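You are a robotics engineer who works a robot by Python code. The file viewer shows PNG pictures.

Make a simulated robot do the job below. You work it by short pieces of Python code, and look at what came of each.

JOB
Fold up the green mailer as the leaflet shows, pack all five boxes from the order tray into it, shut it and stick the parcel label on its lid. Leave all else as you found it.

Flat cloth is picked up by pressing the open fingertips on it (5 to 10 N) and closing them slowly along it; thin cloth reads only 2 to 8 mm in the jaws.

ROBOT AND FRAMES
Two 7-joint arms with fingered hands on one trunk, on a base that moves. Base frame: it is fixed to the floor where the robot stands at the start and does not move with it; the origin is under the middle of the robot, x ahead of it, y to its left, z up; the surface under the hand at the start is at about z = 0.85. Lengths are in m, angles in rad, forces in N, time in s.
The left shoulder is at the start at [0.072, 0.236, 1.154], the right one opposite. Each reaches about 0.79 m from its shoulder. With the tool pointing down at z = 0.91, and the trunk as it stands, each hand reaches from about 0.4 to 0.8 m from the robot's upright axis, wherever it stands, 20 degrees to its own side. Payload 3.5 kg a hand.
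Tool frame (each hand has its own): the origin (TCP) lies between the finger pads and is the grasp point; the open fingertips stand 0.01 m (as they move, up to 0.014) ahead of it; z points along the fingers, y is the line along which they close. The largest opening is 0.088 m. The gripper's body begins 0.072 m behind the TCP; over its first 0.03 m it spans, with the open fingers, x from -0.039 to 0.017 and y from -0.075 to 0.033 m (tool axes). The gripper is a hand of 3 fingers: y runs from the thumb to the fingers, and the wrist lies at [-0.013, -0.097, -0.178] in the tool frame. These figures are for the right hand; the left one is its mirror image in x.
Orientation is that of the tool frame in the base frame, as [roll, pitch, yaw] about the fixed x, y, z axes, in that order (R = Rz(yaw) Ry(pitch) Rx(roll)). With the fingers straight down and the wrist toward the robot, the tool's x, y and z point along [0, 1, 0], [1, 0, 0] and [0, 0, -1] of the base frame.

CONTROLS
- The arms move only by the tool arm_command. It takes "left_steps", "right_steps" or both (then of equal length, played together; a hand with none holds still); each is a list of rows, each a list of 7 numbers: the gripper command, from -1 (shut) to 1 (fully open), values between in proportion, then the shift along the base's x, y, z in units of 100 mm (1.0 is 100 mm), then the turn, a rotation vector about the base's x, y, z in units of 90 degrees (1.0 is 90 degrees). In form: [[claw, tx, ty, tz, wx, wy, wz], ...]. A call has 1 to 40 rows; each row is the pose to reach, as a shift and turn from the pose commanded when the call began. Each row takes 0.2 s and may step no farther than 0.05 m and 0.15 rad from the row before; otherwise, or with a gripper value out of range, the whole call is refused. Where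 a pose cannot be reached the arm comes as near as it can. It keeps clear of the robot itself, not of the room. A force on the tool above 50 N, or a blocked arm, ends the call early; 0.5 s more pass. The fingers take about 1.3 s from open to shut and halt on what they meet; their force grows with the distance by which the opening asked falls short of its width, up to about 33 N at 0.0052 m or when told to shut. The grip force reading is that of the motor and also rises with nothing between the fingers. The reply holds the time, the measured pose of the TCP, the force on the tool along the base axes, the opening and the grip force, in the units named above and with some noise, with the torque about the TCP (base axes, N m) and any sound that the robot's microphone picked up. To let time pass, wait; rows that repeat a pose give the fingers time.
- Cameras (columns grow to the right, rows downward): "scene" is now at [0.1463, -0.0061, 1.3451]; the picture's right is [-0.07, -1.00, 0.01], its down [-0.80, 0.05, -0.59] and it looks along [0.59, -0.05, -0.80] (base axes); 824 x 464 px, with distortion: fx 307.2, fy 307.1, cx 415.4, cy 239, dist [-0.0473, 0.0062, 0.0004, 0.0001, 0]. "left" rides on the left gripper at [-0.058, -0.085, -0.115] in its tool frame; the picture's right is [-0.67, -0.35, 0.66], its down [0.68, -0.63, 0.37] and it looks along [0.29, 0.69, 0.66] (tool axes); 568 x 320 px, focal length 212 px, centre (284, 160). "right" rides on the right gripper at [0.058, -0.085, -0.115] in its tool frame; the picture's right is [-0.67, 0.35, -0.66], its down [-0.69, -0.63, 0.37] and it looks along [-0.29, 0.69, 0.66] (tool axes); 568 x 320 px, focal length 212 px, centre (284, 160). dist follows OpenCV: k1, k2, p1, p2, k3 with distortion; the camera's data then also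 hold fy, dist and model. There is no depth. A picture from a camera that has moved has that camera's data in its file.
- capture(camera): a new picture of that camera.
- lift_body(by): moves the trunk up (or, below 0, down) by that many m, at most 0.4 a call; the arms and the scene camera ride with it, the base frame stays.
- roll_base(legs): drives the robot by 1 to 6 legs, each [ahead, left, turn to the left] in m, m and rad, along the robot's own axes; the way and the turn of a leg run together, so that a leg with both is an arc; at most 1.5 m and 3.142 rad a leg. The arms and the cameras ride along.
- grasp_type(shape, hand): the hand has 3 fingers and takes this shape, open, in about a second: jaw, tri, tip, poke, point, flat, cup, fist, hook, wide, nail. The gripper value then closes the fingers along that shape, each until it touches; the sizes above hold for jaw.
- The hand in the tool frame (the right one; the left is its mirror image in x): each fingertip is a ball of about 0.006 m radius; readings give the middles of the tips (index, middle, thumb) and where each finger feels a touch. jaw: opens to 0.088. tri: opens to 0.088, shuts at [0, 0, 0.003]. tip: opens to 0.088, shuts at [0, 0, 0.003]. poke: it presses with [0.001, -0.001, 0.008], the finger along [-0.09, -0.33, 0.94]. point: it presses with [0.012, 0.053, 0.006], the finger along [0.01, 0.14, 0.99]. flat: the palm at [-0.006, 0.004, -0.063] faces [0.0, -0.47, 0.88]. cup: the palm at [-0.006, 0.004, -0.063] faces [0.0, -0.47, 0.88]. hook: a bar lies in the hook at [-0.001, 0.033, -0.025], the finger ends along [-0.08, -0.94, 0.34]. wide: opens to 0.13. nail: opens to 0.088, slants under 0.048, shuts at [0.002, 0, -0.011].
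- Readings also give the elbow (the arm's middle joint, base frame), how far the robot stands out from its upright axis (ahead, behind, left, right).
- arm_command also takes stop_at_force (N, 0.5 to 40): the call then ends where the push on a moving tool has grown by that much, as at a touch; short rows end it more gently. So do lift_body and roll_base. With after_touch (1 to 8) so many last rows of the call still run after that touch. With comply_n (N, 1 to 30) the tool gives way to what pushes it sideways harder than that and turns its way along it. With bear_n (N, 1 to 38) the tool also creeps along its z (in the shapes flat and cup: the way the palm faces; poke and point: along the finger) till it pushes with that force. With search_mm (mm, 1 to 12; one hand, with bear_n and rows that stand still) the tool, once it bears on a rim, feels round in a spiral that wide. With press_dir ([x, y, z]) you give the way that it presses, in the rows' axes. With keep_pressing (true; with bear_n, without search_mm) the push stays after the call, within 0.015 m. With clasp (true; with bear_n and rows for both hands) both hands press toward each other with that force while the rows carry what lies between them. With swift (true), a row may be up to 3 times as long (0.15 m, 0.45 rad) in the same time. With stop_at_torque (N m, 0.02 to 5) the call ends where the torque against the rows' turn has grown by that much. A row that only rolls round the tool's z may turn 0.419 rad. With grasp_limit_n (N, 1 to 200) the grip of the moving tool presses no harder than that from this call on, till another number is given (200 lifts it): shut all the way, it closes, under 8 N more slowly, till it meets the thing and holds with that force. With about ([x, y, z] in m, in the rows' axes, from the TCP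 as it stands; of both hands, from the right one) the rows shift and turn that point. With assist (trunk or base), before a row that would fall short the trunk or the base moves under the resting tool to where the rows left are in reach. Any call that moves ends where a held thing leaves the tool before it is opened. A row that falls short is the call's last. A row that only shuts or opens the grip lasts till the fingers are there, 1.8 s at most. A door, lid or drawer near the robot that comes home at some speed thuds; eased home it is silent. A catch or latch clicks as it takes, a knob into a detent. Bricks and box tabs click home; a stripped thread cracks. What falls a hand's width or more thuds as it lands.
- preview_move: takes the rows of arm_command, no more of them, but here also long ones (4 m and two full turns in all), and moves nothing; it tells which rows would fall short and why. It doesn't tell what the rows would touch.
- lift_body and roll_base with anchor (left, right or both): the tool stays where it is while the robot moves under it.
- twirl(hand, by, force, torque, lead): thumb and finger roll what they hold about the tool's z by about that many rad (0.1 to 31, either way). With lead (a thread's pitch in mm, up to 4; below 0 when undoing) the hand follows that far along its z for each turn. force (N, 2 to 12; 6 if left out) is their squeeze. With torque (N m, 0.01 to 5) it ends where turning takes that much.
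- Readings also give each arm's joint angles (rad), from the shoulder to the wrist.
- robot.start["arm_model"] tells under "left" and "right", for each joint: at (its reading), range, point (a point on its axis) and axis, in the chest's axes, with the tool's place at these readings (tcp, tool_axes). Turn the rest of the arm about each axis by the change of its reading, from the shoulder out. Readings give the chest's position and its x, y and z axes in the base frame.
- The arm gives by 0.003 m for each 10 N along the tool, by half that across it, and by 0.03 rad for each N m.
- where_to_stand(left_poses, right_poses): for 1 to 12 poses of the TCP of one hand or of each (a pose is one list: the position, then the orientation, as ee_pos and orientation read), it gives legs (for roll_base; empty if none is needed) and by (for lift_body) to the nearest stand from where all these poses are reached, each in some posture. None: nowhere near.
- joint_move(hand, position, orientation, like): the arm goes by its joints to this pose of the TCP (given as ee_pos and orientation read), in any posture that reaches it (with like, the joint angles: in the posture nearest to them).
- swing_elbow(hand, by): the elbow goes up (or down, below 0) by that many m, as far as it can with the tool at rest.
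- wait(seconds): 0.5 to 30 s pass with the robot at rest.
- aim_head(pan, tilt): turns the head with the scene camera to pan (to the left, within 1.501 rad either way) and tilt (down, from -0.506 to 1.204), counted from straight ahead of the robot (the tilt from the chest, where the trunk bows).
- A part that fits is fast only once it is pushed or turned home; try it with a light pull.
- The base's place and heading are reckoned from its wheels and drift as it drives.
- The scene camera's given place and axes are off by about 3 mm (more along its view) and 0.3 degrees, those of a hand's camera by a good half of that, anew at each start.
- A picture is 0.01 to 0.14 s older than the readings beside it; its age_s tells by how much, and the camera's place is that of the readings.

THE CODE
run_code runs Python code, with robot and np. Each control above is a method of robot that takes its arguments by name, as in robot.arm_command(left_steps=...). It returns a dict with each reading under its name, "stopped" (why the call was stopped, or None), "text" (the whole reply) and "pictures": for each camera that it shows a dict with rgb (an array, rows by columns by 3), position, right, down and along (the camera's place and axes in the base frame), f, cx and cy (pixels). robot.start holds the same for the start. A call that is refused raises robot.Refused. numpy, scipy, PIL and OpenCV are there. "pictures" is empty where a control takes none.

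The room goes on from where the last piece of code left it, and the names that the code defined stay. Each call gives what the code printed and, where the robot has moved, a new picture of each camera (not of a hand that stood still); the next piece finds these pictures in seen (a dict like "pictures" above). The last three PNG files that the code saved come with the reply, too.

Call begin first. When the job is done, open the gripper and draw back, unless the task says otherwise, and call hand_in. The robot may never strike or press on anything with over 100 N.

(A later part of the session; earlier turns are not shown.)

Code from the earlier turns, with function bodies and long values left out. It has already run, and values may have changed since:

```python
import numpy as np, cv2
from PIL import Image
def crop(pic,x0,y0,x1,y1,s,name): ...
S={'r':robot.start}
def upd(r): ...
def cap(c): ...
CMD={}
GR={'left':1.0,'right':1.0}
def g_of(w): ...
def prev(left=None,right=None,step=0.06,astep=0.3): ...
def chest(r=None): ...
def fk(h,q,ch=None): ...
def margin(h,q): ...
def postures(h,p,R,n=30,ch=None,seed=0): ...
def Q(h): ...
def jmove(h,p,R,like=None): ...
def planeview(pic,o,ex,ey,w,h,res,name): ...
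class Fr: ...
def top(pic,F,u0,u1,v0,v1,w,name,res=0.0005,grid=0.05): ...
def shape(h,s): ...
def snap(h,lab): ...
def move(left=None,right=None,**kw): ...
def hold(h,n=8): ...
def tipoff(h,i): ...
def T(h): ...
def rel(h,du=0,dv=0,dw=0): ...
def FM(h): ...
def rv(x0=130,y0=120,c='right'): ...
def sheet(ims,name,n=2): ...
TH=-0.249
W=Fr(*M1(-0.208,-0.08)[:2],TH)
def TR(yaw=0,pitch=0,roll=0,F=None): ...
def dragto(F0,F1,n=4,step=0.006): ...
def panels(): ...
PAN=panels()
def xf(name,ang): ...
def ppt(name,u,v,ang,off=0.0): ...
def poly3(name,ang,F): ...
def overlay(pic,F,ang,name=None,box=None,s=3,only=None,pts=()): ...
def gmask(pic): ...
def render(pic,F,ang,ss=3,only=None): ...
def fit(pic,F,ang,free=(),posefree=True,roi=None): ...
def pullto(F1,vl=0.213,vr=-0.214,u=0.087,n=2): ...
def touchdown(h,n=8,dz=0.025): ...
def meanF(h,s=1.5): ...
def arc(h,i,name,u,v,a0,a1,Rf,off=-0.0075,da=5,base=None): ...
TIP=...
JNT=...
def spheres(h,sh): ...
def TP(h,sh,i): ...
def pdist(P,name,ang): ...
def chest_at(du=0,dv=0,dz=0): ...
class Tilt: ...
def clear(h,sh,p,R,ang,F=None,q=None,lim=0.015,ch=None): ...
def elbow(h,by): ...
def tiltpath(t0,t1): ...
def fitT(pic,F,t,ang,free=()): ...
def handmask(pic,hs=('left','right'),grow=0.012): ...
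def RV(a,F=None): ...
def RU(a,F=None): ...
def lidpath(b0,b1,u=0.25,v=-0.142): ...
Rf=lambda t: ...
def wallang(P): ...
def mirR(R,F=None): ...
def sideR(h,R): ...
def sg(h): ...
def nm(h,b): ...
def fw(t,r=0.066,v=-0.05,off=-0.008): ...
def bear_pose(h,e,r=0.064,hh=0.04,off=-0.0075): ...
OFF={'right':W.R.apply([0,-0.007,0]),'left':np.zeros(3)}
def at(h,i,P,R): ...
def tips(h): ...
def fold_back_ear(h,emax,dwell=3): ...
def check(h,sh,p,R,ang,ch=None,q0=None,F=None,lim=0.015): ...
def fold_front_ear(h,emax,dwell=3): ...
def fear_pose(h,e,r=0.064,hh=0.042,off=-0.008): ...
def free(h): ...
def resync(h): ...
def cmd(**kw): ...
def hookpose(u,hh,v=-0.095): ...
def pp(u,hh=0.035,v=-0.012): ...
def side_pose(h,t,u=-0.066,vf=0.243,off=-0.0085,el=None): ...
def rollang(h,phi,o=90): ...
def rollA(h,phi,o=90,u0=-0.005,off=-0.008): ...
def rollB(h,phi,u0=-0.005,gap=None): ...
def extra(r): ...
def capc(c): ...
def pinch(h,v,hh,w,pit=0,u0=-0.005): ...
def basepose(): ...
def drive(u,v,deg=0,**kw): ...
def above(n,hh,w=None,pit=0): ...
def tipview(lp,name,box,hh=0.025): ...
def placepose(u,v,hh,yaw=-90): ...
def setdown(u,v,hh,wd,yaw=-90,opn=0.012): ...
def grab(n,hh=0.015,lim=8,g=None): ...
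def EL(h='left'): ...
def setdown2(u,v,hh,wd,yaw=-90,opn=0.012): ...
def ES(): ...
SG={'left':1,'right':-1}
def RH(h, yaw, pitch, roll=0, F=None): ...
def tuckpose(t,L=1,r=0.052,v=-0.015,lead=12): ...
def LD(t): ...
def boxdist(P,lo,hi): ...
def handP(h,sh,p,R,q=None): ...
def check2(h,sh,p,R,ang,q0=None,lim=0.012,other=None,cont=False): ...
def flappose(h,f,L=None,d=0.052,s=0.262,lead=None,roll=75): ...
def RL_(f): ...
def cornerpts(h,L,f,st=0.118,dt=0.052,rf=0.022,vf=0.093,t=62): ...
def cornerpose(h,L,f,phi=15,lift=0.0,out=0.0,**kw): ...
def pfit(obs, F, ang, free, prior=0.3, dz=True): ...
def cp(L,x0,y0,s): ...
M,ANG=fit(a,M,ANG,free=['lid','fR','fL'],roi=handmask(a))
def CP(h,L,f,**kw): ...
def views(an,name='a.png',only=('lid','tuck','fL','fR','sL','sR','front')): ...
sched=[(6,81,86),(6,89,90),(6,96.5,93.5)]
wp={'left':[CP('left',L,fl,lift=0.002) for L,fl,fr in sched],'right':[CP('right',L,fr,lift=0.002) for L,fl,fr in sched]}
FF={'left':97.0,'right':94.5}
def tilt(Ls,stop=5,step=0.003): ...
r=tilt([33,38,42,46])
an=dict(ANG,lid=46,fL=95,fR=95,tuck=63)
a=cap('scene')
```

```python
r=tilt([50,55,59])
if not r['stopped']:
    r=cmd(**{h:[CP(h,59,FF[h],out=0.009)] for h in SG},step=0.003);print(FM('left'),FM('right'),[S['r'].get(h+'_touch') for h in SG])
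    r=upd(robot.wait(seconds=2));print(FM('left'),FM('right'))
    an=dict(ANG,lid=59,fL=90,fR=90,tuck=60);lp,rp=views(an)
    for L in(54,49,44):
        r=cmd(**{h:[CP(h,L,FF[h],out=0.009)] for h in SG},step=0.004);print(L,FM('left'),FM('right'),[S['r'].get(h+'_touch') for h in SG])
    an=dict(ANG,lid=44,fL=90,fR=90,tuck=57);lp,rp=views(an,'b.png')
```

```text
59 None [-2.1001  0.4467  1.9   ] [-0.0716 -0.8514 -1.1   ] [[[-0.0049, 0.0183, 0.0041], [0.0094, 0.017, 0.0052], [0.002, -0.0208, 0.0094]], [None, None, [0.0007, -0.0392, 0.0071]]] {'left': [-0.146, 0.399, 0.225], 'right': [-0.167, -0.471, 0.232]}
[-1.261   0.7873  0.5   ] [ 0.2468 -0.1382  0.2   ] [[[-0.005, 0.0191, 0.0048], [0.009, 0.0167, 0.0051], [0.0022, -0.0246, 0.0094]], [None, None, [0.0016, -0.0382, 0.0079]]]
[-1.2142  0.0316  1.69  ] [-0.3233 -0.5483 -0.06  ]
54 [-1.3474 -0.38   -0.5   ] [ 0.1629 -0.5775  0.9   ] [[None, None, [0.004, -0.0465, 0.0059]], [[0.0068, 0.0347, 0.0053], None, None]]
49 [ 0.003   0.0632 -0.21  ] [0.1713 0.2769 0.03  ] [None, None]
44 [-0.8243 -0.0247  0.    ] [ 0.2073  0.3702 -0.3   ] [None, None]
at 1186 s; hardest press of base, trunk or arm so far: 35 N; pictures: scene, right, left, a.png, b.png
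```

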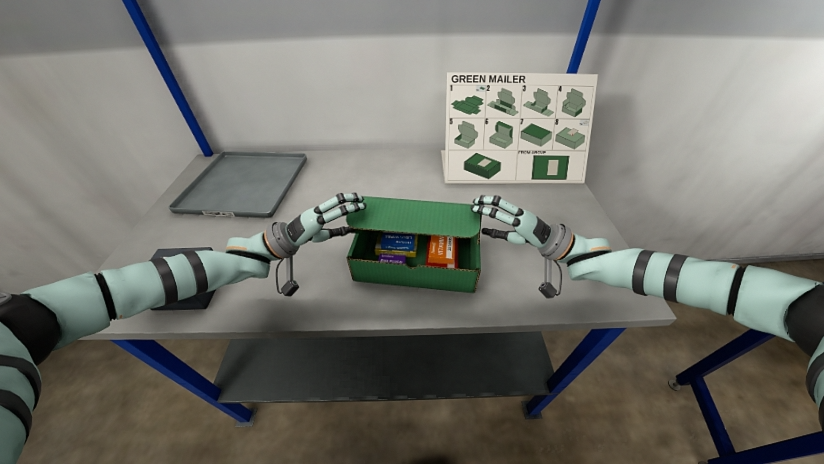

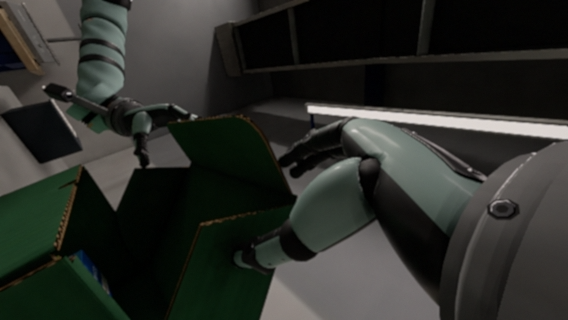

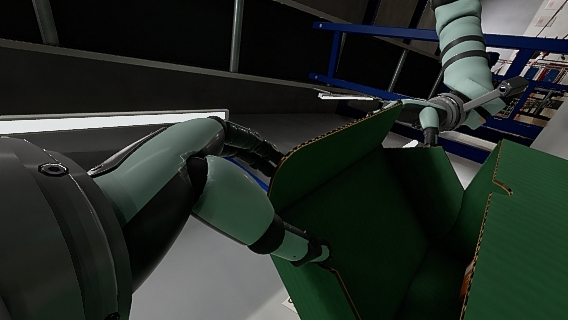

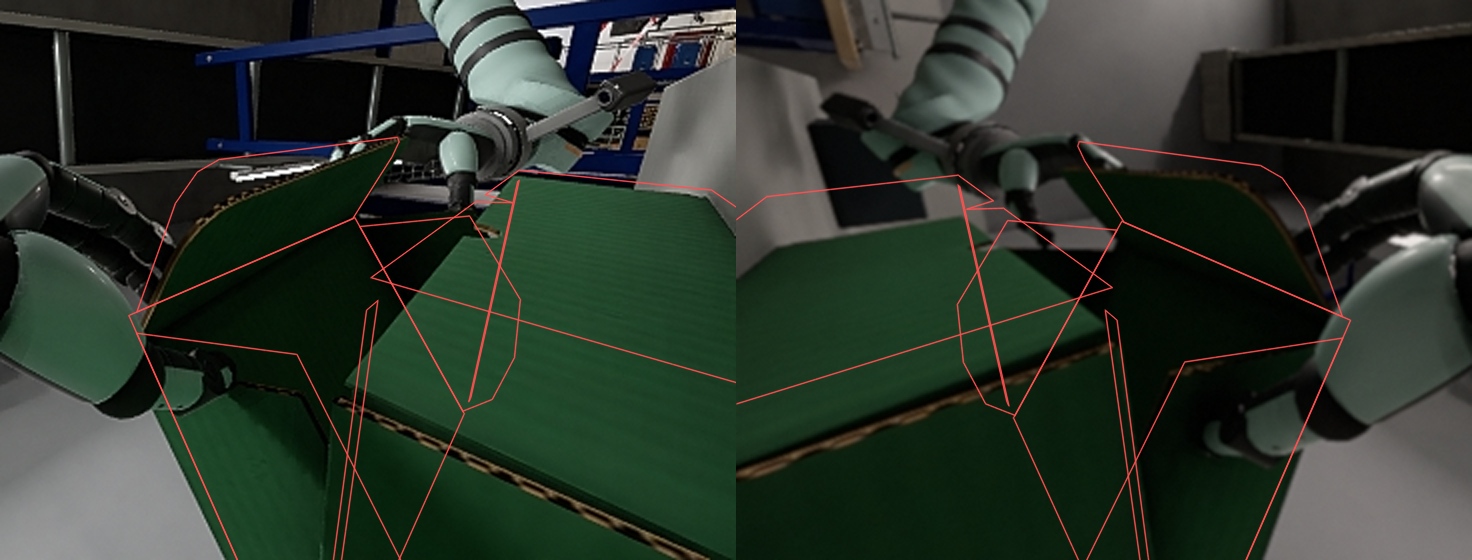

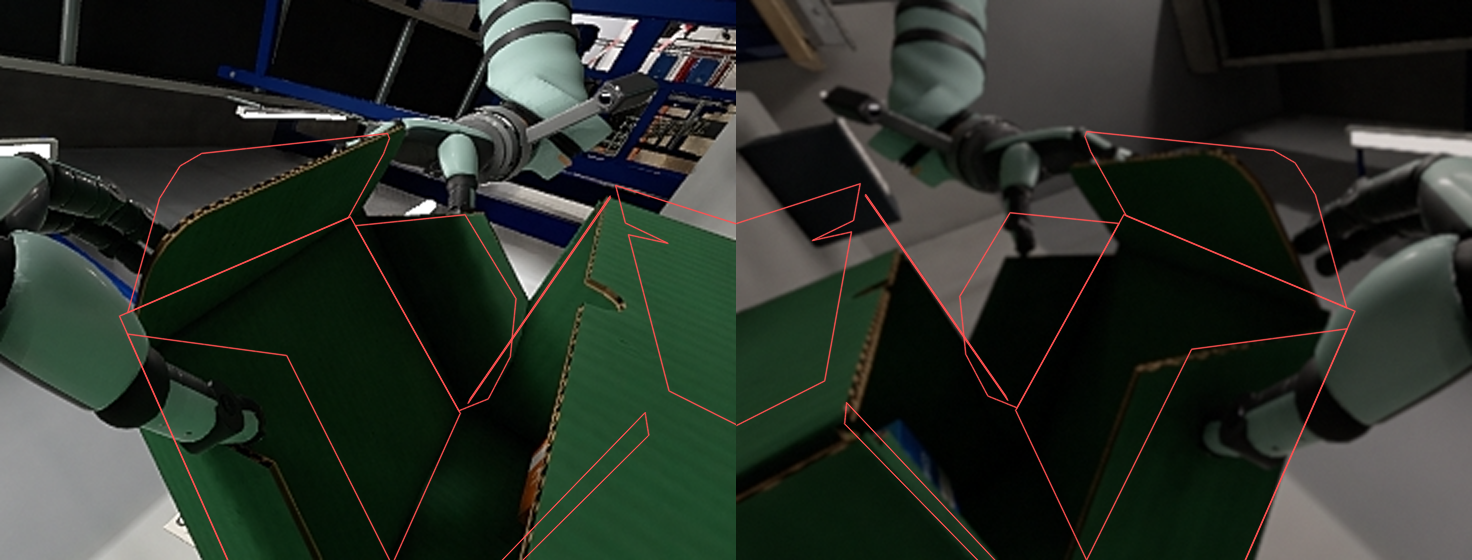

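```python
print(GR,S['r']['left_width'],S['r']['right_width'],S['r']['left_fingertips'])
r=cmd(**{h:[(CMD[h][0]+M.R.apply([-0.003,SG[h]*0.03,0.004]),None),(CMD[h][0]+M.R.apply([-0.01,SG[h]*0.07,0.03]),None)] for h in SG},step=0.006,stop_at_force=4);print(r['stopped'])
a=cap('scene');lp=cap('left');rp=cap('right')
M0=Fr(*M(0.012,0.005)[:2],M.th-np.radians(6))
M,ANG=fit(a,M0,dict(ANG,lid=48,fL=89,fR=89,tuck=58),free=['lid','tuck'],roi=handmask(a))
overlay(a,M,ANG,'b.png',(310,160,520,310),5)
Image.fromarray(np.hstack([cv2.resize(np.clip((p['rgb'][60:320,x:x+300]/255.)**0.65*255,0,255).astype(np.uint8),None,fx=2.5,fy=2.5,interpolation=cv2.INTER_CUBIC) for p,x in((lp,268),(rp,0))])).save('a.png')
```

```text
{'left': 0.5301038722705298, 'right': 0.5301038722705298} 0.0675 0.0676 [[-0.0041, 0.0397, 0.0032], [0.0093, 0.0402, 0.0026], [0.0003, -0.0396, 0.0023]]
None
fit 2749 [ 0.1858 -0.0489] -8.71 {'lid': np.float64(51.2), 'tuck': np.float64(63.2)}
at 1190 s; hardest press of base, trunk or arm so far: 35 N; pictures: scene, right, left, b.png, a.png
```

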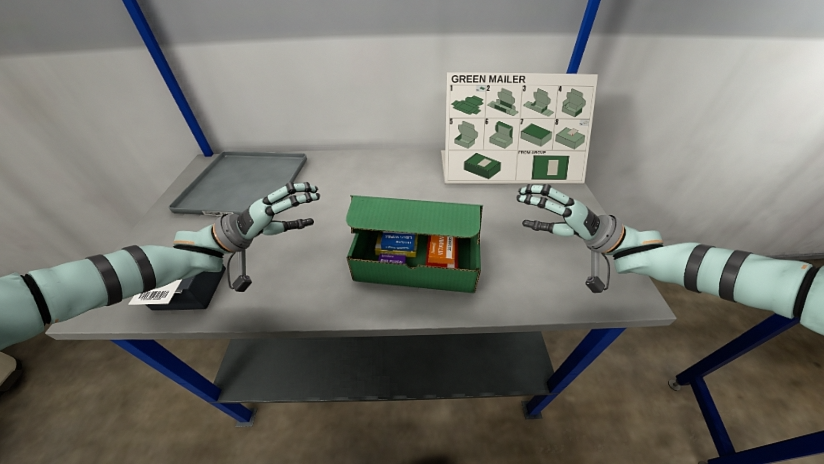

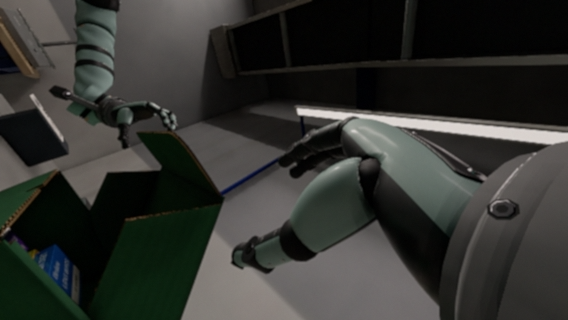

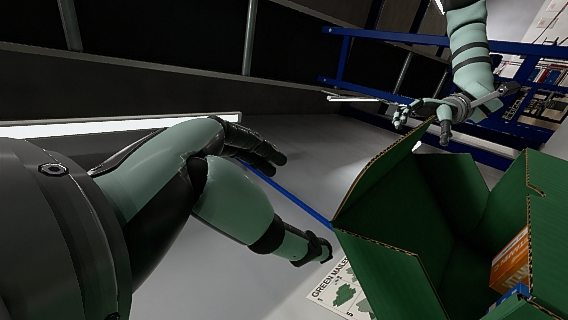

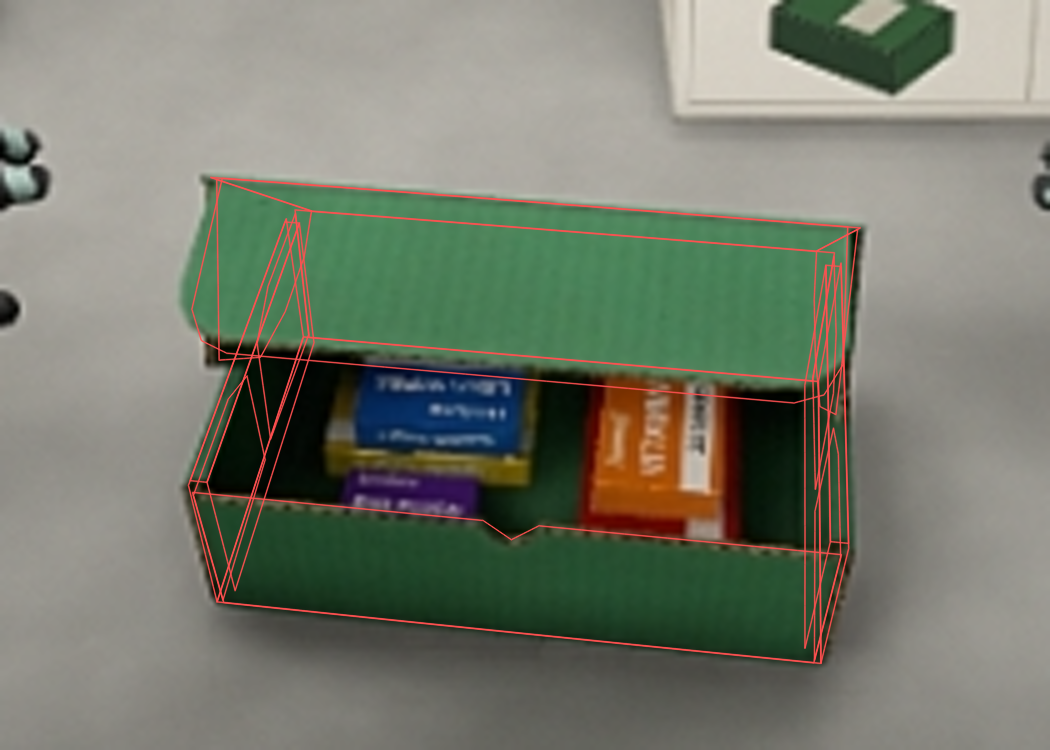

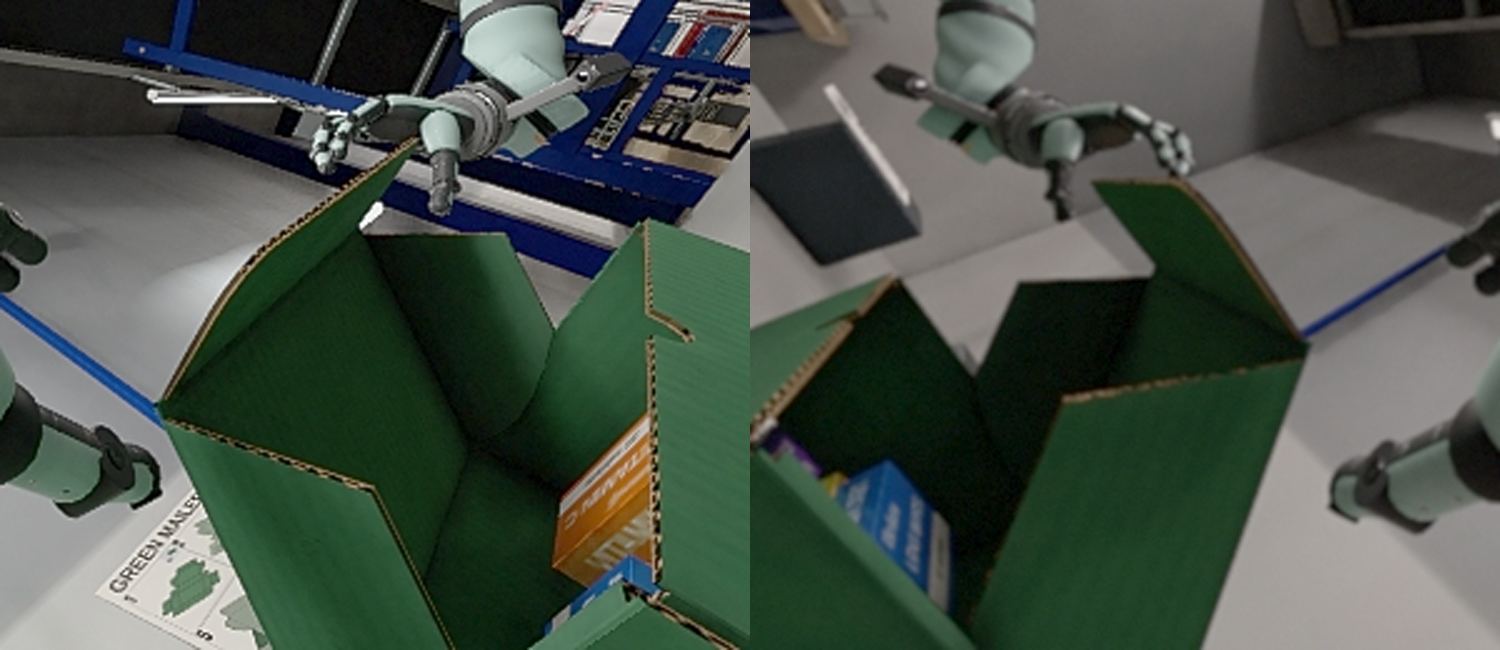

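```python
print(PAN['front'],PAN['back'])
fv=max(p[1] for p in PAN['front'][3]);fu=min(p[0] for p in PAN['front'][3])
oL=cp([('lid',.3285,.1195,160,405),('lid',.3285,-.1195,362,230),('fL',.2955,.1885,376,488),('fR',.2955,-.1885,504,234),('tuck',.3995,-.099,418,140),('tuck',.3995,.099,245,268),('front',fu,-fv,645,222),('front',fu,fv,637,590),('lid',.1635,-.1195,478,447)],268,60,2.5)
oR=cp([('lid',.3285,-.1195,558,345),('lid',.3285,.1195,405,272),('fR',.2955,-.1885,313,400),('fL',.2955,.1885,269,283),('tuck',.3995,.099,342,181),('tuck',.3995,-.099,435,181),('front',fu,fv,146,277)],0,60,2.5)
A0=dict(ANG,lid=49,tuck=58,fL=89,fR=89)
F2,an,of=pfit({'left':(lp,oL),'right':(rp,oR)},M,A0,['back','front','lid','tuck','fL','fR'])
print({h:np.round(-M.R.inv().apply(OFF[h])*1e3,1) for h in SG})
def gap(an):
    H=ppt('lid',0.1635,0,an);Fw=ppt('front',fu,0.05,an,0.0015);return np.hypot(*(H-Fw)[[0,2]])
print(gap(an))
def Fo2(F,o):
    G=Fr(*F.o[:2],F.th);G.o=F(*o);return G
br=lambda p:dict(p,rgb=np.clip((p['rgb']/255.)**0.65*255,0,255).astype(np.uint8))
only=('lid','tuck','fL','fR','sL','sR','front')
Image.fromarray(np.hstack([overlay(br(lp),Fo2(F2,of['left']),an,None,(268,60,568,320),2.5,only=only),overlay(br(rp),Fo2(F2,of['right']),an,None,(0,60,300,320),2.5,only=only)])).save('a.png')
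```

```text
('floor', (-0.0845, 0), (0, 1), [(-0.0845, -0.128), (-0.0845, 0.128), (-0.1635, 0.128), (-0.1635, 0.011), (-0.1525, 0), (-0.1635, -0.011), (-0.1635, -0.128)]) ('floor', (0.0845, 0), (0, -1), [(0.0845, -0.128), (0.0845, 0.128), (0.1635, 0.128), (0.1635, -0.128)])
rms 1.2 rot -1.1 {'back': 80.2, 'front': 99.0, 'lid': 54.0, 'tuck': 54.1, 'fL': 92.7, 'fR': 84.4} {'left': array([-16.9,   0.6,   0.8]), 'right': array([-24.2,   6.1,  -2.1])}
{'left': array([-9. ,  0.9,  1.3]), 'right': array([-15.4,   7.2,  -0.1])}
0.16854958945588056
at 1190 s; hardest press of base, trunk or arm so far: 35 N; pictures: a.png
```

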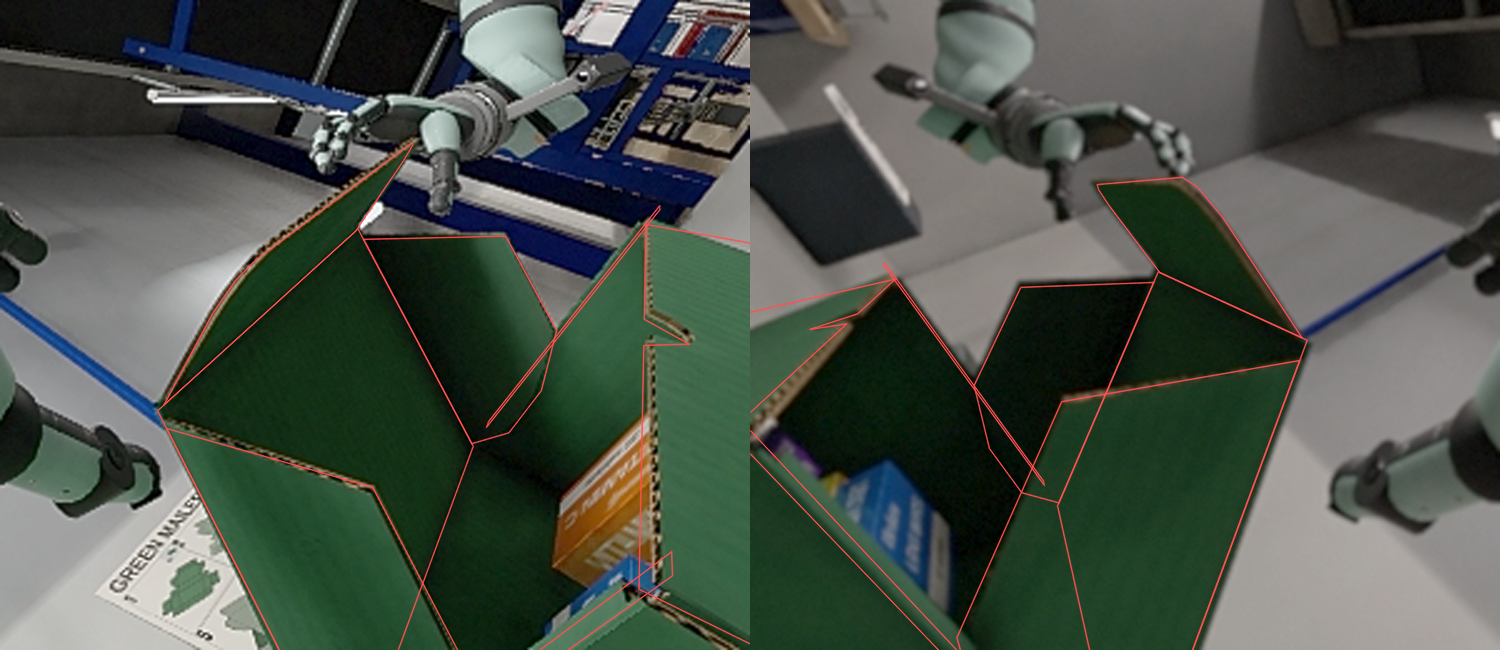

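```python
A0=dict(ANG,lid=45,tuck=54,fL=89,fR=89,back=89.6,front=89.6)
F2,an,of=pfit({'left':(lp,oL),'right':(rp,oR)},M,A0,['lid','tuck'])
ANG={k:float(v) for k,v in an.items()}
M,_=fit(a,F2,ANG,free=[],roi=handmask(a))
F2,an,of=pfit({'left':(lp,oL),'right':(rp,oR)},M,ANG,['lid','tuck'])
wp={h:[(M(-0.03,SG[h]*0.27,0.25),RH(h,50,35))] for h in SG}
t=prev(**wp)
if 'every row' in t: cmd(**wp)
print(Q('left'),Q('right'),ES())
drive(-0.375,0.03,-9,anchor='both')
a=cap('scene');M,_=fit(a,M,ANG,free=[],roi=handmask(a));overlay(a,M,ANG,'b.png',(300,160,530,320),4.5)
print(Q('left'),Q('right'),ES())
```

```text
rms 1.43 rot -1.02 {'lid': 44.7, 'tuck': 54.1} {'left': array([-4.2,  0. , -0.1]), 'right': array([-10.9,   5.3,  -3.2])}
fit 2958 [ 0.1832 -0.0483] -7.93 {}
rms 1.43 rot -1.79 {'lid': 44.7, 'tuck': 54.1} {'left': array([-1.5, -0.2, -0.1]), 'right': array([-8.1,  5.1, -3.2])}
every row is in reach
left fingertips at the last pose, as now bent (base frame): [[0.606, -0.129, 1.121], [0.619, -0.125, 1.122], [0.591, -0.065, 1.075]]
right fingertips at the last pose, as now bent (base frame): [[0.425, -0.575, 1.119], [0.431, -0.588, 1.119], [0.369, -0.611, 1.075]]
[ 1.691  1.391 -1.827  1.419  0.044  0.791  1.229] [ 1.799  1.644 -1.93   1.883  0.328  0.307  1.222] {'left': [-0.167, 0.438, 0.424], 'right': [-0.264, -0.538, 0.44]}
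base [-0.3739  0.025 ] -8.9 None ['hardest press of base, trunk or arm so far: 35 N', 'stops so far: 1']
fit 2925 [ 0.1809 -0.0502] -8.06 {}
[ 1.682  1.674 -1.808  1.833  0.119  0.485  1.285] [ 1.787  1.597 -1.927  1.799  0.201  0.494  1.215] {'left': [-0.14, 0.505, 0.434], 'right': [-0.279, -0.492, 0.44]}
at 1196 s; hardest press of base, trunk or arm so far: 35 N; pictures: scene, right, left, b.png
```

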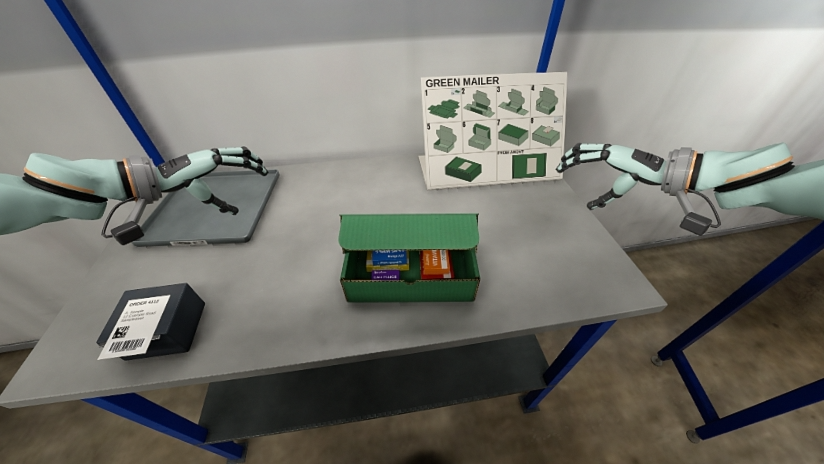

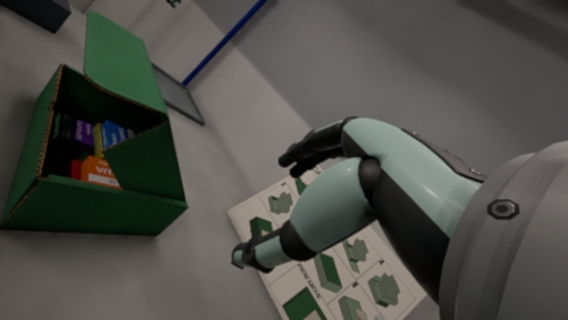

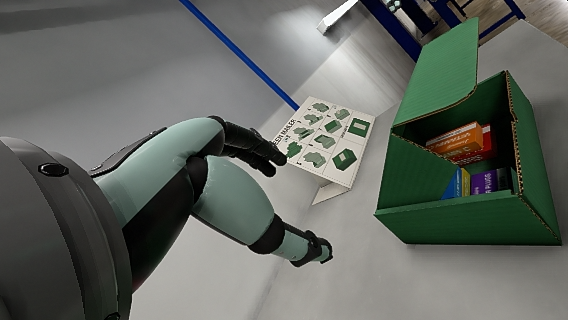

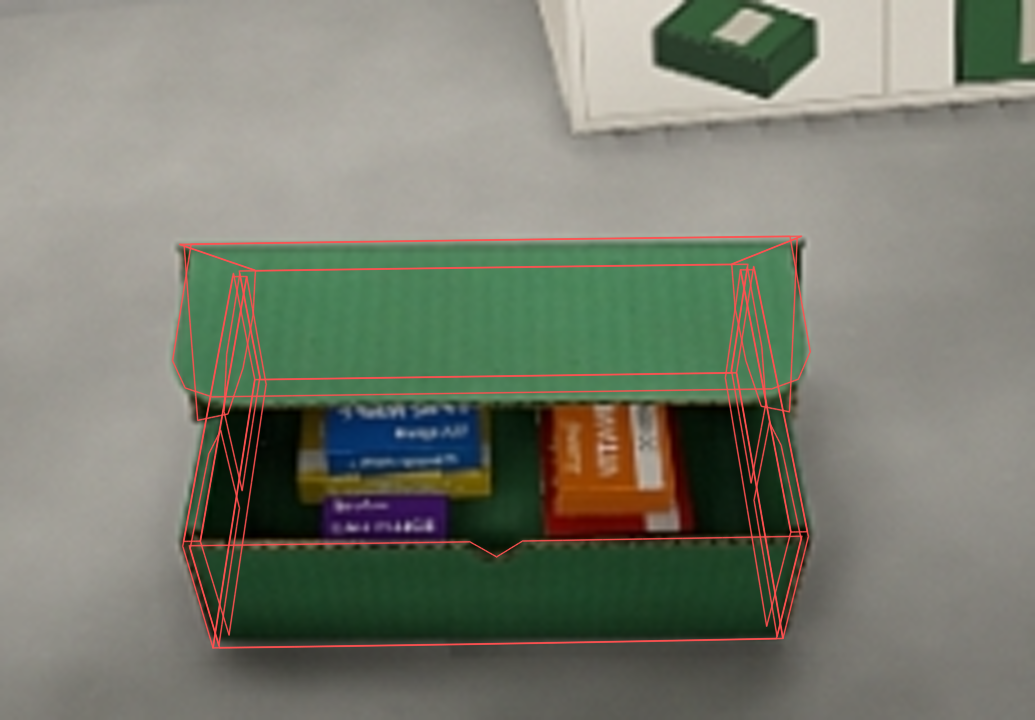

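```python
OFF['left']=M.R.apply([0.002,-0.002,0]);OFF['right']=M.R.apply([0.004,-0.007,0.001])
shape('left','poke')
cmd(right=[(None,None,g_of(0.056),4)])
TB=np.array(S['r']['right_fingertips']);DB=np.linalg.norm(((TB[0]+TB[1])/2-TB[2])[1:]);print(TB,DB)
k=(TB[0,1]-0.006)/0.043
TIP['b']=TB.tolist();JNT['b']=(np.array(JNT['jaw'])*k+np.array(JNT['shut'])*(1-k)).tolist()
def bpose(L,t,r=0.049,v=0.0,hover=0.0,back=0.0):
    an=dict(ANG,lid=L,tuck=t)
    Pt=ppt('tuck',0.3285+r,v,an,-0.0075-back)
    us=np.linspace(0.36,0.25,441);Ps=np.array([ppt('lid',u,v,an,-0.0075-hover) for u in us[[0,-1]]])
    Ps=np.linspace(Ps[0],Ps[1],441);d=np.linalg.norm(Ps-Pt,axis=1);i=np.where(d<DB)[0].max();Pf=Ps[i]
    y=(Pf-Pt)/np.linalg.norm(Pf-Pt);dd=(TB[0]+TB[1])/2-TB[2]
    pit=np.degrees(np.arctan2(y[2],y[0])+np.arctan2(dd[2],dd[1]))
    R=TR(0,pit,0,M)
    return (M(*Pt)-R.apply(TB[2])-OFF['right'],R),an,(round(pit),round(0.3285-us[i],3))
for yaw,pit,roll in[(90,30,0),(90,30,-15),(100,25,-10),(75,30,-20),(60,10,-25)]:
    RA=RH('left',yaw,pit,roll);pA=at('left',0,M(0.095,0.04,0.045),RA);print(yaw,pit,roll,end=' ')
    qA=check2('left','poke',pA,RA,ANG,q0=[1.3,0.8,-1.2,1.0,1.8,-1.0,0.2],lim=0.02)
q=[1.0,0.8,-0.8,1.8,1.0,-1.2,1.2]
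for L,t,hv in[(44.5,54,0.006),(45,70,0.004),(46,88,0.003),(48,106,0.001),(60,106,0),(70,105,0),(73,100,0)]:
    (p,R),an,inf=bpose(L,t,hover=hv);print(L,t,inf,'tip',np.round(ppt('tuck',0.3995,0,an),4),end=' ');q=check2('right','b',p,R,an,q0=q,lim=0.006)
```

```text
[[ 0.0048  0.0336  0.0031]
 [-0.0093  0.0337  0.0035]
 [ 0.0005 -0.0352  0.0013]] 0.06887904253109213
90 30 0 left e 0.052 m 0.04 [ 1.32  0.26 -0.87  0.07  2.82 -1.68 -1.33] {'index-back': -2, 'middle-back': 9, 'thumb-back': -7, 'palm-back': 12, 'index-lid': -1, 'middle-lid': 9, 'thumb-lid': -6, 'palm-lid': 9, 'thumb-beL': 8, 'palm-beL': 14, 'thumb-oL': 11, 'palm-oL': 14, 'thumb-sL': 5, 'palm-sL': 14, 'thumb-iL': 5, 'palm-iL': 14, 'thumb-fL': 0, 'palm-fL': 9}
90 30 -15 left e 0.021 m 0.13 [ 1.21  0.38 -0.85  0.4   2.73 -1.41 -1.57] {'index-back': -9, 'middle-back': 0, 'thumb-back': -13, 'palm-back': 10, 'index-lid': -9, 'middle-lid': 1, 'thumb-lid': -12, 'palm-lid': -4, 'thumb-beL': 6, 'palm-beL': 11, 'thumb-oL': 9, 'palm-oL': 10, 'thumb-sL': 2, 'palm-sL': 9, 'thumb-iL': 2, 'palm-iL': 9, 'thumb-fL': -5, 'palm-fL': -3}
100 25 -10 left e 0.056 m 0.04 [ 1.34  0.26 -0.91  0.09  2.82 -1.73 -1.49] {'index-back': -4, 'middle-back': 6, 'thumb-back': -3, 'palm-back': 15, 'index-lid': -5, 'middle-lid': 6, 'thumb-lid': -1, 'palm-lid': 7, 'thumb-beL': 13, 'thumb-oL': 15, 'thumb-sL': 11, 'thumb-iL': 11, 'thumb-fL': 6, 'palm-fL': 14}
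75 30 -20 left e 0.000 m 0.62 [ 1.    0.47 -0.65  0.87  2.24 -0.93 -1.43] {'index-back': -7, 'middle-back': -7, 'thumb-back': -3, 'palm-back': 15, 'index-lid': -7, 'middle-lid': -6, 'thumb-lid': -1, 'palm-lid': -14, 'wrist-lid': 17, 'cam-feL': 20, 'thumb-beL': 13, 'palm-beL': 10, 'wrist-beL': 17, 'thumb-oL': 16, 'palm-oL': 7, 'wrist-oL': 13, 'cam-oL': 16, 'thumb-sL': 9, 'palm-sL': 7, 'wrist-sL': 13, 'cam-sL': 16, 'thumb-iL': 9, 'palm-iL': 9, 'wrist-iL': 19, 'thumb-fL': 2, 'palm-fL': -12, 'wrist-fL': 16}
60 10 -25 left e 0.000 m 1.07 [ 1.25  0.67 -1.28  1.29  1.14 -0.57  0.04] {'index-back': -7, 'middle-back': -4, 'thumb-back': 7, 'index-lid': -9, 'middle-lid': -7, 'thumb-lid': -2, 'palm-lid': -15, 'wrist-lid': -36, 'arm-lid': -29, 'wrist-tuck': -31, 'arm-tuck': -24, 'palm-fL': 11, 'wrist-fL': -35, 'cam-fL': 0, 'arm-fL': -28}
44.5 54 (1, np.float64(0.014)) tip [-0.1001  0.      0.1885] right e 0.000 m 0.69 [ 1.39  0.44 -0.92  1.71  1.48 -2.17  2.03] {'index-lid': 6, 'middle-lid': 5, 'thumb-tuck': -1}
45 70 (9, np.float64(0.018)) tip [-0.0954  0.      0.1679] right e 0.000 m 0.70 [ 1.34  0.45 -0.97  1.82  1.28 -2.15  2.06] {'index-lid': 4, 'middle-lid': 4, 'thumb-tuck': -1}
46 88 (17, np.float64(0.026)) tip [-0.0843  0.      0.1465] right e 0.000 m 0.64 [ 1.3   0.45 -1.04  1.87  1.08 -2.1   2.08] {'index-lid': 3, 'middle-lid': 3, 'thumb-tuck': 0}
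48 106 (16, np.float64(0.044)) tip [-0.0684  0.      0.1277] right e 0.000 m 0.69 [ 1.28  0.45 -1.06  1.83  1.03 -2.02  2.04] {'index-lid': 1, 'middle-lid': 1, 'thumb-tuck': 0}
60 106 (27, np.float64(0.045)) tip [-0.0749  0.      0.0947] right e 0.000 m 0.60 [ 1.2   0.45 -1.19  1.92  0.75 -2.02  2.16] {'index-lid': 0, 'middle-lid': 0, 'thumb-tuck': 0}
70 105 (37, np.float64(0.044)) tip [-0.0763  0.      0.0668] right e 0.000 m 0.59 [ 1.14  0.44 -1.33  1.92  0.47 -2.03  2.26] {'index-lid': 0, 'middle-lid': 0, 'thumb-tuck': 0}
73 100 (40, np.float64(0.039)) tip [-0.0815  0.      0.0589] right e 0.000 m 0.59 [ 1.12  0.43 -1.38  1.92  0.39 -2.05  2.3 ] {'thumb-front': 1, 'index-lid': 0, 'middle-lid': 0, 'thumb-tuck': -1}
at 1200 s; hardest press of base, trunk or arm so far: 35 N; pictures: scene, right, left
```

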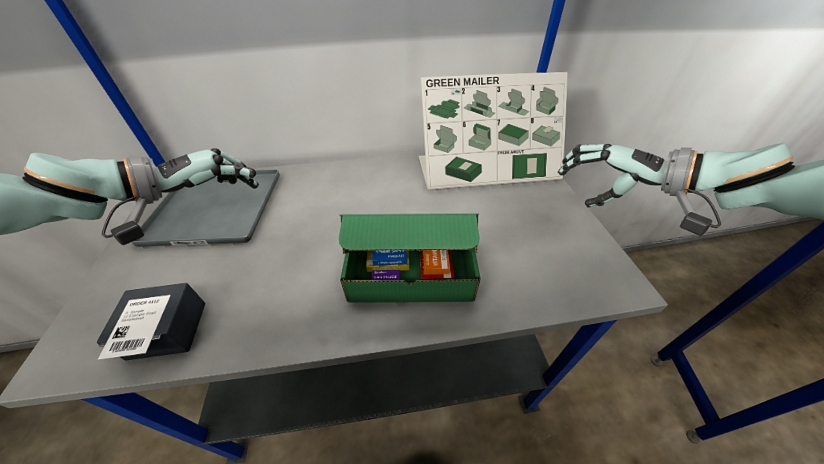

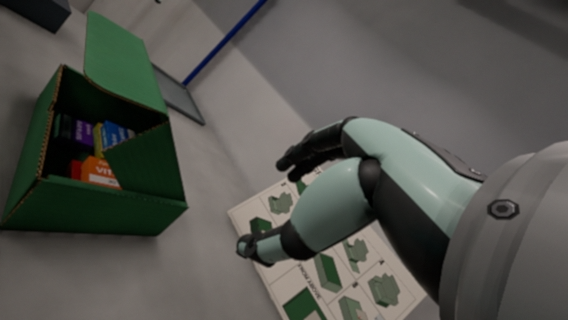

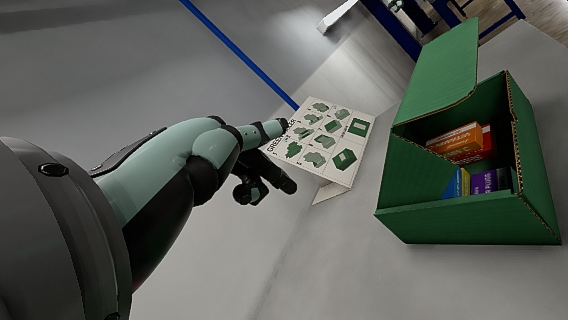

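```python
print(S['r']['text'][:900])
r=upd(robot.wait(seconds=1));print(r['left_fingertips'],r['left_shape'],r['left_width'],r['left_gripper_force'],GR)
crop(cap('left'),100,60,400,300,3,'a.png');crop(cap('scene'),90,130,290,250,5,'b.png')
```

```text
time_s: 1200.2
left_ee_pos: [0.6008, -0.0985, 1.1007]
left_orientation: [2.525, 0.0, 0.302]
left_wrist_force: [0.4, 0.6, -0.1]
left_mean force: [0.04, -0.07, -0.04]
left_moment: [-0.02, 0.03, 0.02]
left_width: 0.0001
left_gripper_force: 0.1
left_shape: poke
left_fingertips: [[0.0003, 0.0131, 0.0058], [0.0081, -0.0028, -0.0398], [-0.0283, 0.0335, -0.0261]]
left_joint angles: [1.684, 1.674, -1.808, 1.833, 0.117, 0.485, 1.285]
left_elbow: [0.35, 0.2612, 1.2835]
right_ee_pos: [0.3943, -0.5969, 1.0976]
right_orientation: [2.533, 0.003, 2.053]
right_wrist_force: [-0.2, 0.1, 0.2]
right_mean force: [0.06, 0.06, 0.05]
right_moment: [0.02, 0.0, 0.04]
right_width: 0.0564
right_gripper_force: 0.2
right_shape: jaw
right_fingertips: [[0.0048, 0.0336, 0.0031], [-0.0093, 0.0337, 0.0035], [0.0005, -0.0352, 0.0013]]
right_joint angles: [1.787, 1.597, -1.927, 1.799, 0.201, 0.494, 1.215]
right_elbow: [-0.03
[[0.0003, 0.0131, 0.0058], [0.0081, -0.0028, -0.0398], [-0.0283, 0.0335, -0.0261]] poke 0.0001 0.0 {'left': 1.0, 'right': 0.27272727272727293}
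at 1201 s; hardest press of base, trunk or arm so far: 35 N; pictures: scene, a.png, b.png
```

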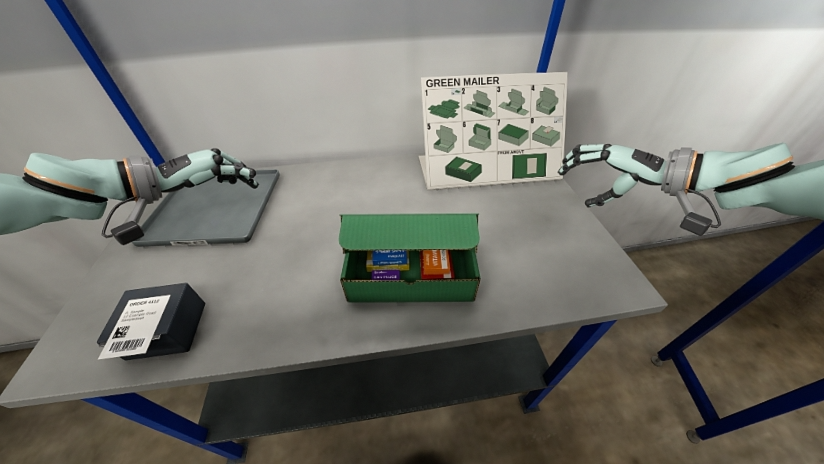

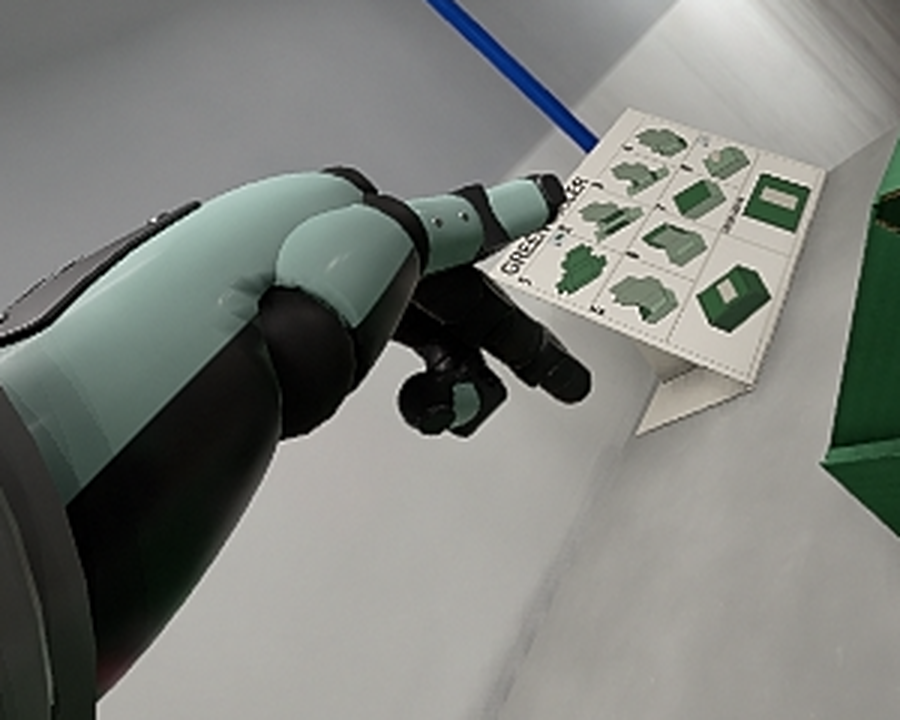

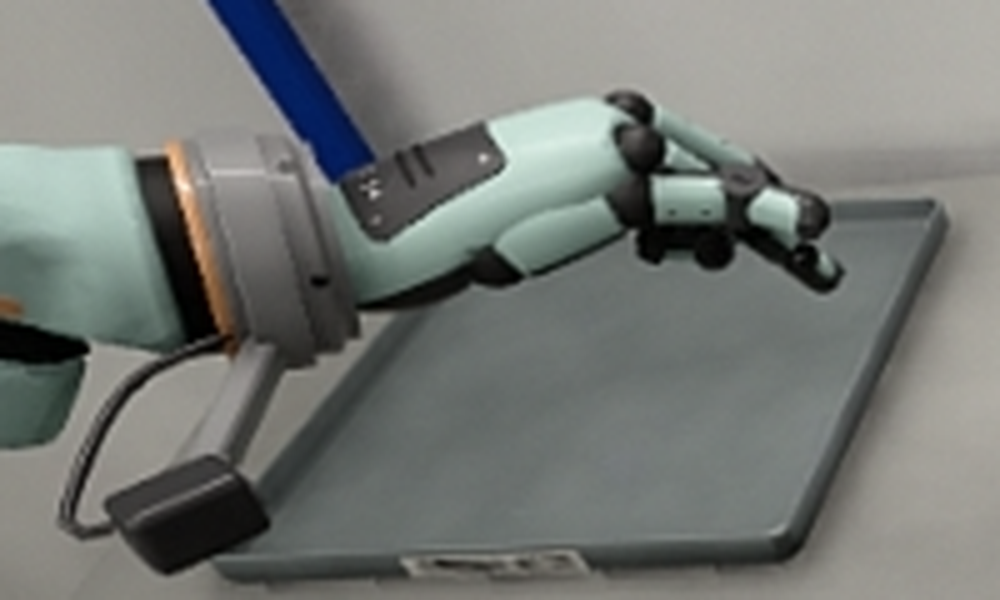

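```python
shape('left','jaw');print(S['r']['left_fingertips'])
def vchest(u,v,deg):
    B=basepose();cp_,cR=chest();B2=Fr(*W(u,v)[:2],TH+np.radians(deg))
    return B2(*B.inv(cp_)),(B2.R*B.R.inv()).as_matrix()@cR
TS=np.array([[-0.005,0.006,0.003],[0.009,0.006,0.003],[0,-0.007,0.003]])
for st in[(-0.36,0.12,-22),(-0.35,0.17,-30)]:
    ch=vchest(*st);print(st)
    for yaw,pit,roll in[(90,30,12),(90,45,12),(95,40,5),(90,15,15)]:
        RA=RH('left',yaw,pit,roll);pA=M(0.095,0.045,0.045)-RA.apply(TS[0])-OFF['left'];print(' ',yaw,pit,roll,end=' ')
        q=check('left','shut',pA,RA,ANG,ch=ch,q0=[1.5,1.0,-1.6,1.2,1.5,-0.6,0.2],lim=0.012);print('     elbow',W.inv(fk('left',q,ch)[2][3]))
    q=[1.0,0.8,-0.8,1.8,1.0,-1.2,1.2]
    for L,t,hv in[(44.5,54,0.006),(70,105,0)]:
        (p,R),an,inf=bpose(L,t,hover=hv);q=check('right','b',p,R,an,q0=q,lim=-1,ch=ch)
```

```text
[[-0.0002, 0.0485, 0.0023], [0.0089, 0.0446, 0.0036], [-0.0239, 0.0399, -0.0292]]
(-0.36, 0.12, -22)
  90 30 12 left e 0.034 m 0.08 [ 1.19  0.45 -0.87  0.37  2.79 -1.48 -1.07] {'index-back': 2, 'thumb-back': 6, 'index-lid': 8, 'thumb-lid': 8}
     elbow [0.0588 0.2624 0.2334]
  90 45 12 left e 0.041 m 0.04 [ 1.19  0.33 -0.54  0.07  2.82 -1.69 -1.23] {'index-back': 2, 'thumb-back': 4, 'palm-back': 8, 'index-lid': 8, 'thumb-lid': 6, 'palm-lid': 9, 'thumb-beL': 7, 'palm-beL': 8, 'thumb-oL': 9, 'palm-oL': 8, 'thumb-sL': 9, 'palm-sL': 10, 'thumb-iL': 9, 'thumb-fL': 7, 'palm-fL': 9}
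     elbow [0.0496 0.2334 0.2299]
  95 40 5 left e 0.046 m 0.04 [ 1.23  0.34 -0.65  0.07  2.82 -1.73 -1.29] {'index-back': 2, 'thumb-back': 6, 'index-lid': 6, 'thumb-lid': 8, 'thumb-beL': 12, 'thumb-fL': 10}
     elbow [0.0518 0.2283 0.239 ]
  90 15 15 left e 0.044 m 0.04 [ 1.36  0.34 -1.12  0.1   2.82 -1.64 -0.94] {'index-back': 2, 'thumb-back': 6, 'index-lid': 9, 'thumb-lid': 10}
     elbow [0.0536 0.2091 0.2644]
right e 0.000 m 0.84 [ 1.41  0.44 -0.94  1.67  1.41 -1.93  1.7 ] {}
right e 0.000 m 0.58 [ 1.05  0.49 -1.24  1.93  0.26 -1.62  1.92] {}
(-0.35, 0.17, -30)
  90 30 12 left e 0.002 m 0.04 [ 1.22  0.45 -0.82  0.19  2.82 -1.49 -1.12] {'index-back': 2, 'thumb-back': 6, 'index-lid': 8, 'thumb-lid': 8}
     elbow [0.0868 0.2492 0.2423]
  90 45 12 left e 0.012 m 0.04 [ 1.16  0.4  -0.48  0.07  2.82 -1.61 -1.26] {'index-back': 2, 'thumb-back': 4, 'palm-back': 8, 'index-lid': 8, 'thumb-lid': 6, 'palm-lid': 9, 'thumb-beL': 7, 'palm-beL': 8, 'thumb-oL': 9, 'palm-oL': 8, 'thumb-sL': 9, 'palm-sL': 10, 'thumb-iL': 9, 'thumb-fL': 7, 'palm-fL': 9}
     elbow [0.0798 0.2469 0.2276]
  95 40 5 left e 0.017 m 0.04 [ 1.2   0.4  -0.59  0.07  2.82 -1.65 -1.32] {'index-back': 2, 'thumb-back': 6, 'index-lid': 6, 'thumb-lid': 8, 'thumb-beL': 12, 'thumb-fL': 10}
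     elbow [0.0818 0.2413 0.2373]
  90 15 15 left e 0.017 m 0.04 [ 1.33  0.43 -1.1   0.15  2.82 -1.55 -0.93] {'index-back': 2, 'thumb-back': 6, 'index-lid': 9, 'thumb-lid': 10}
     elbow [0.0849 0.2263 0.2635]
right e 0.000 m 0.81 [ 1.43  0.41 -0.94  1.59  1.39 -1.79  1.49] {}
right e 0.000 m 0.63 [ 1.01  0.47 -1.17  1.89  0.19 -1.37  1.71] {}
at 1202 s; hardest press of base, trunk or arm so far: 35 N; pictures: scene, left
```

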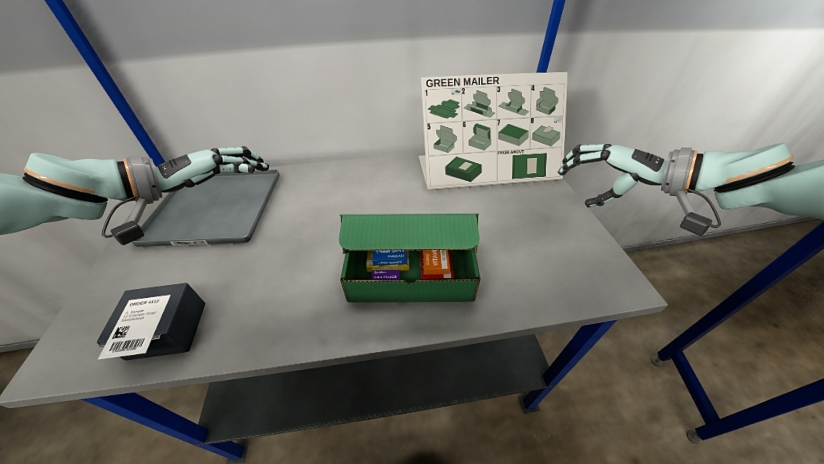

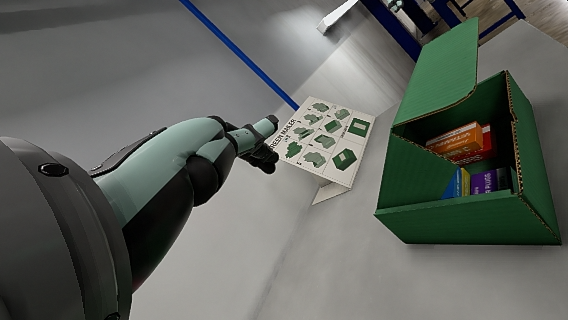

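```python
for s in('flat','jaw'):
    shape('left',s);r=upd(robot.wait(seconds=1));print(s,r['left_fingertips'],r['left_width'],r['left_gripper_force'],extra(r))
```

```text
flat [[-0.01, 0.0784, -0.0177], [0.0088, 0.0886, -0.0154], [-0.0334, 0.047, -0.0386]] 0.0001 0.1 ['left_mean force: [-0.04, 0.37, -0.14]', 'right_mean force: [0.2, -0.05, 0.01]', 'hardest press of base, trunk or arm so far: 35 N', 'stops so far: 1']
jaw [[-0.0064, 0.0481, 0.0024], [0.0098, 0.0498, 0.0027], [-0.0006, -0.0496, 0.0011]] 0.0867 0.0 ['left_mean force: [-0.13, 0.07, -0.22]', 'right_mean force: [-0.07, -0.12, 0.03]', 'hardest press of base, trunk or arm so far: 35 N', 'stops so far: 1']
at 1208 s; hardest press of base, trunk or arm so far: 35 N; pictures: scene, left
```

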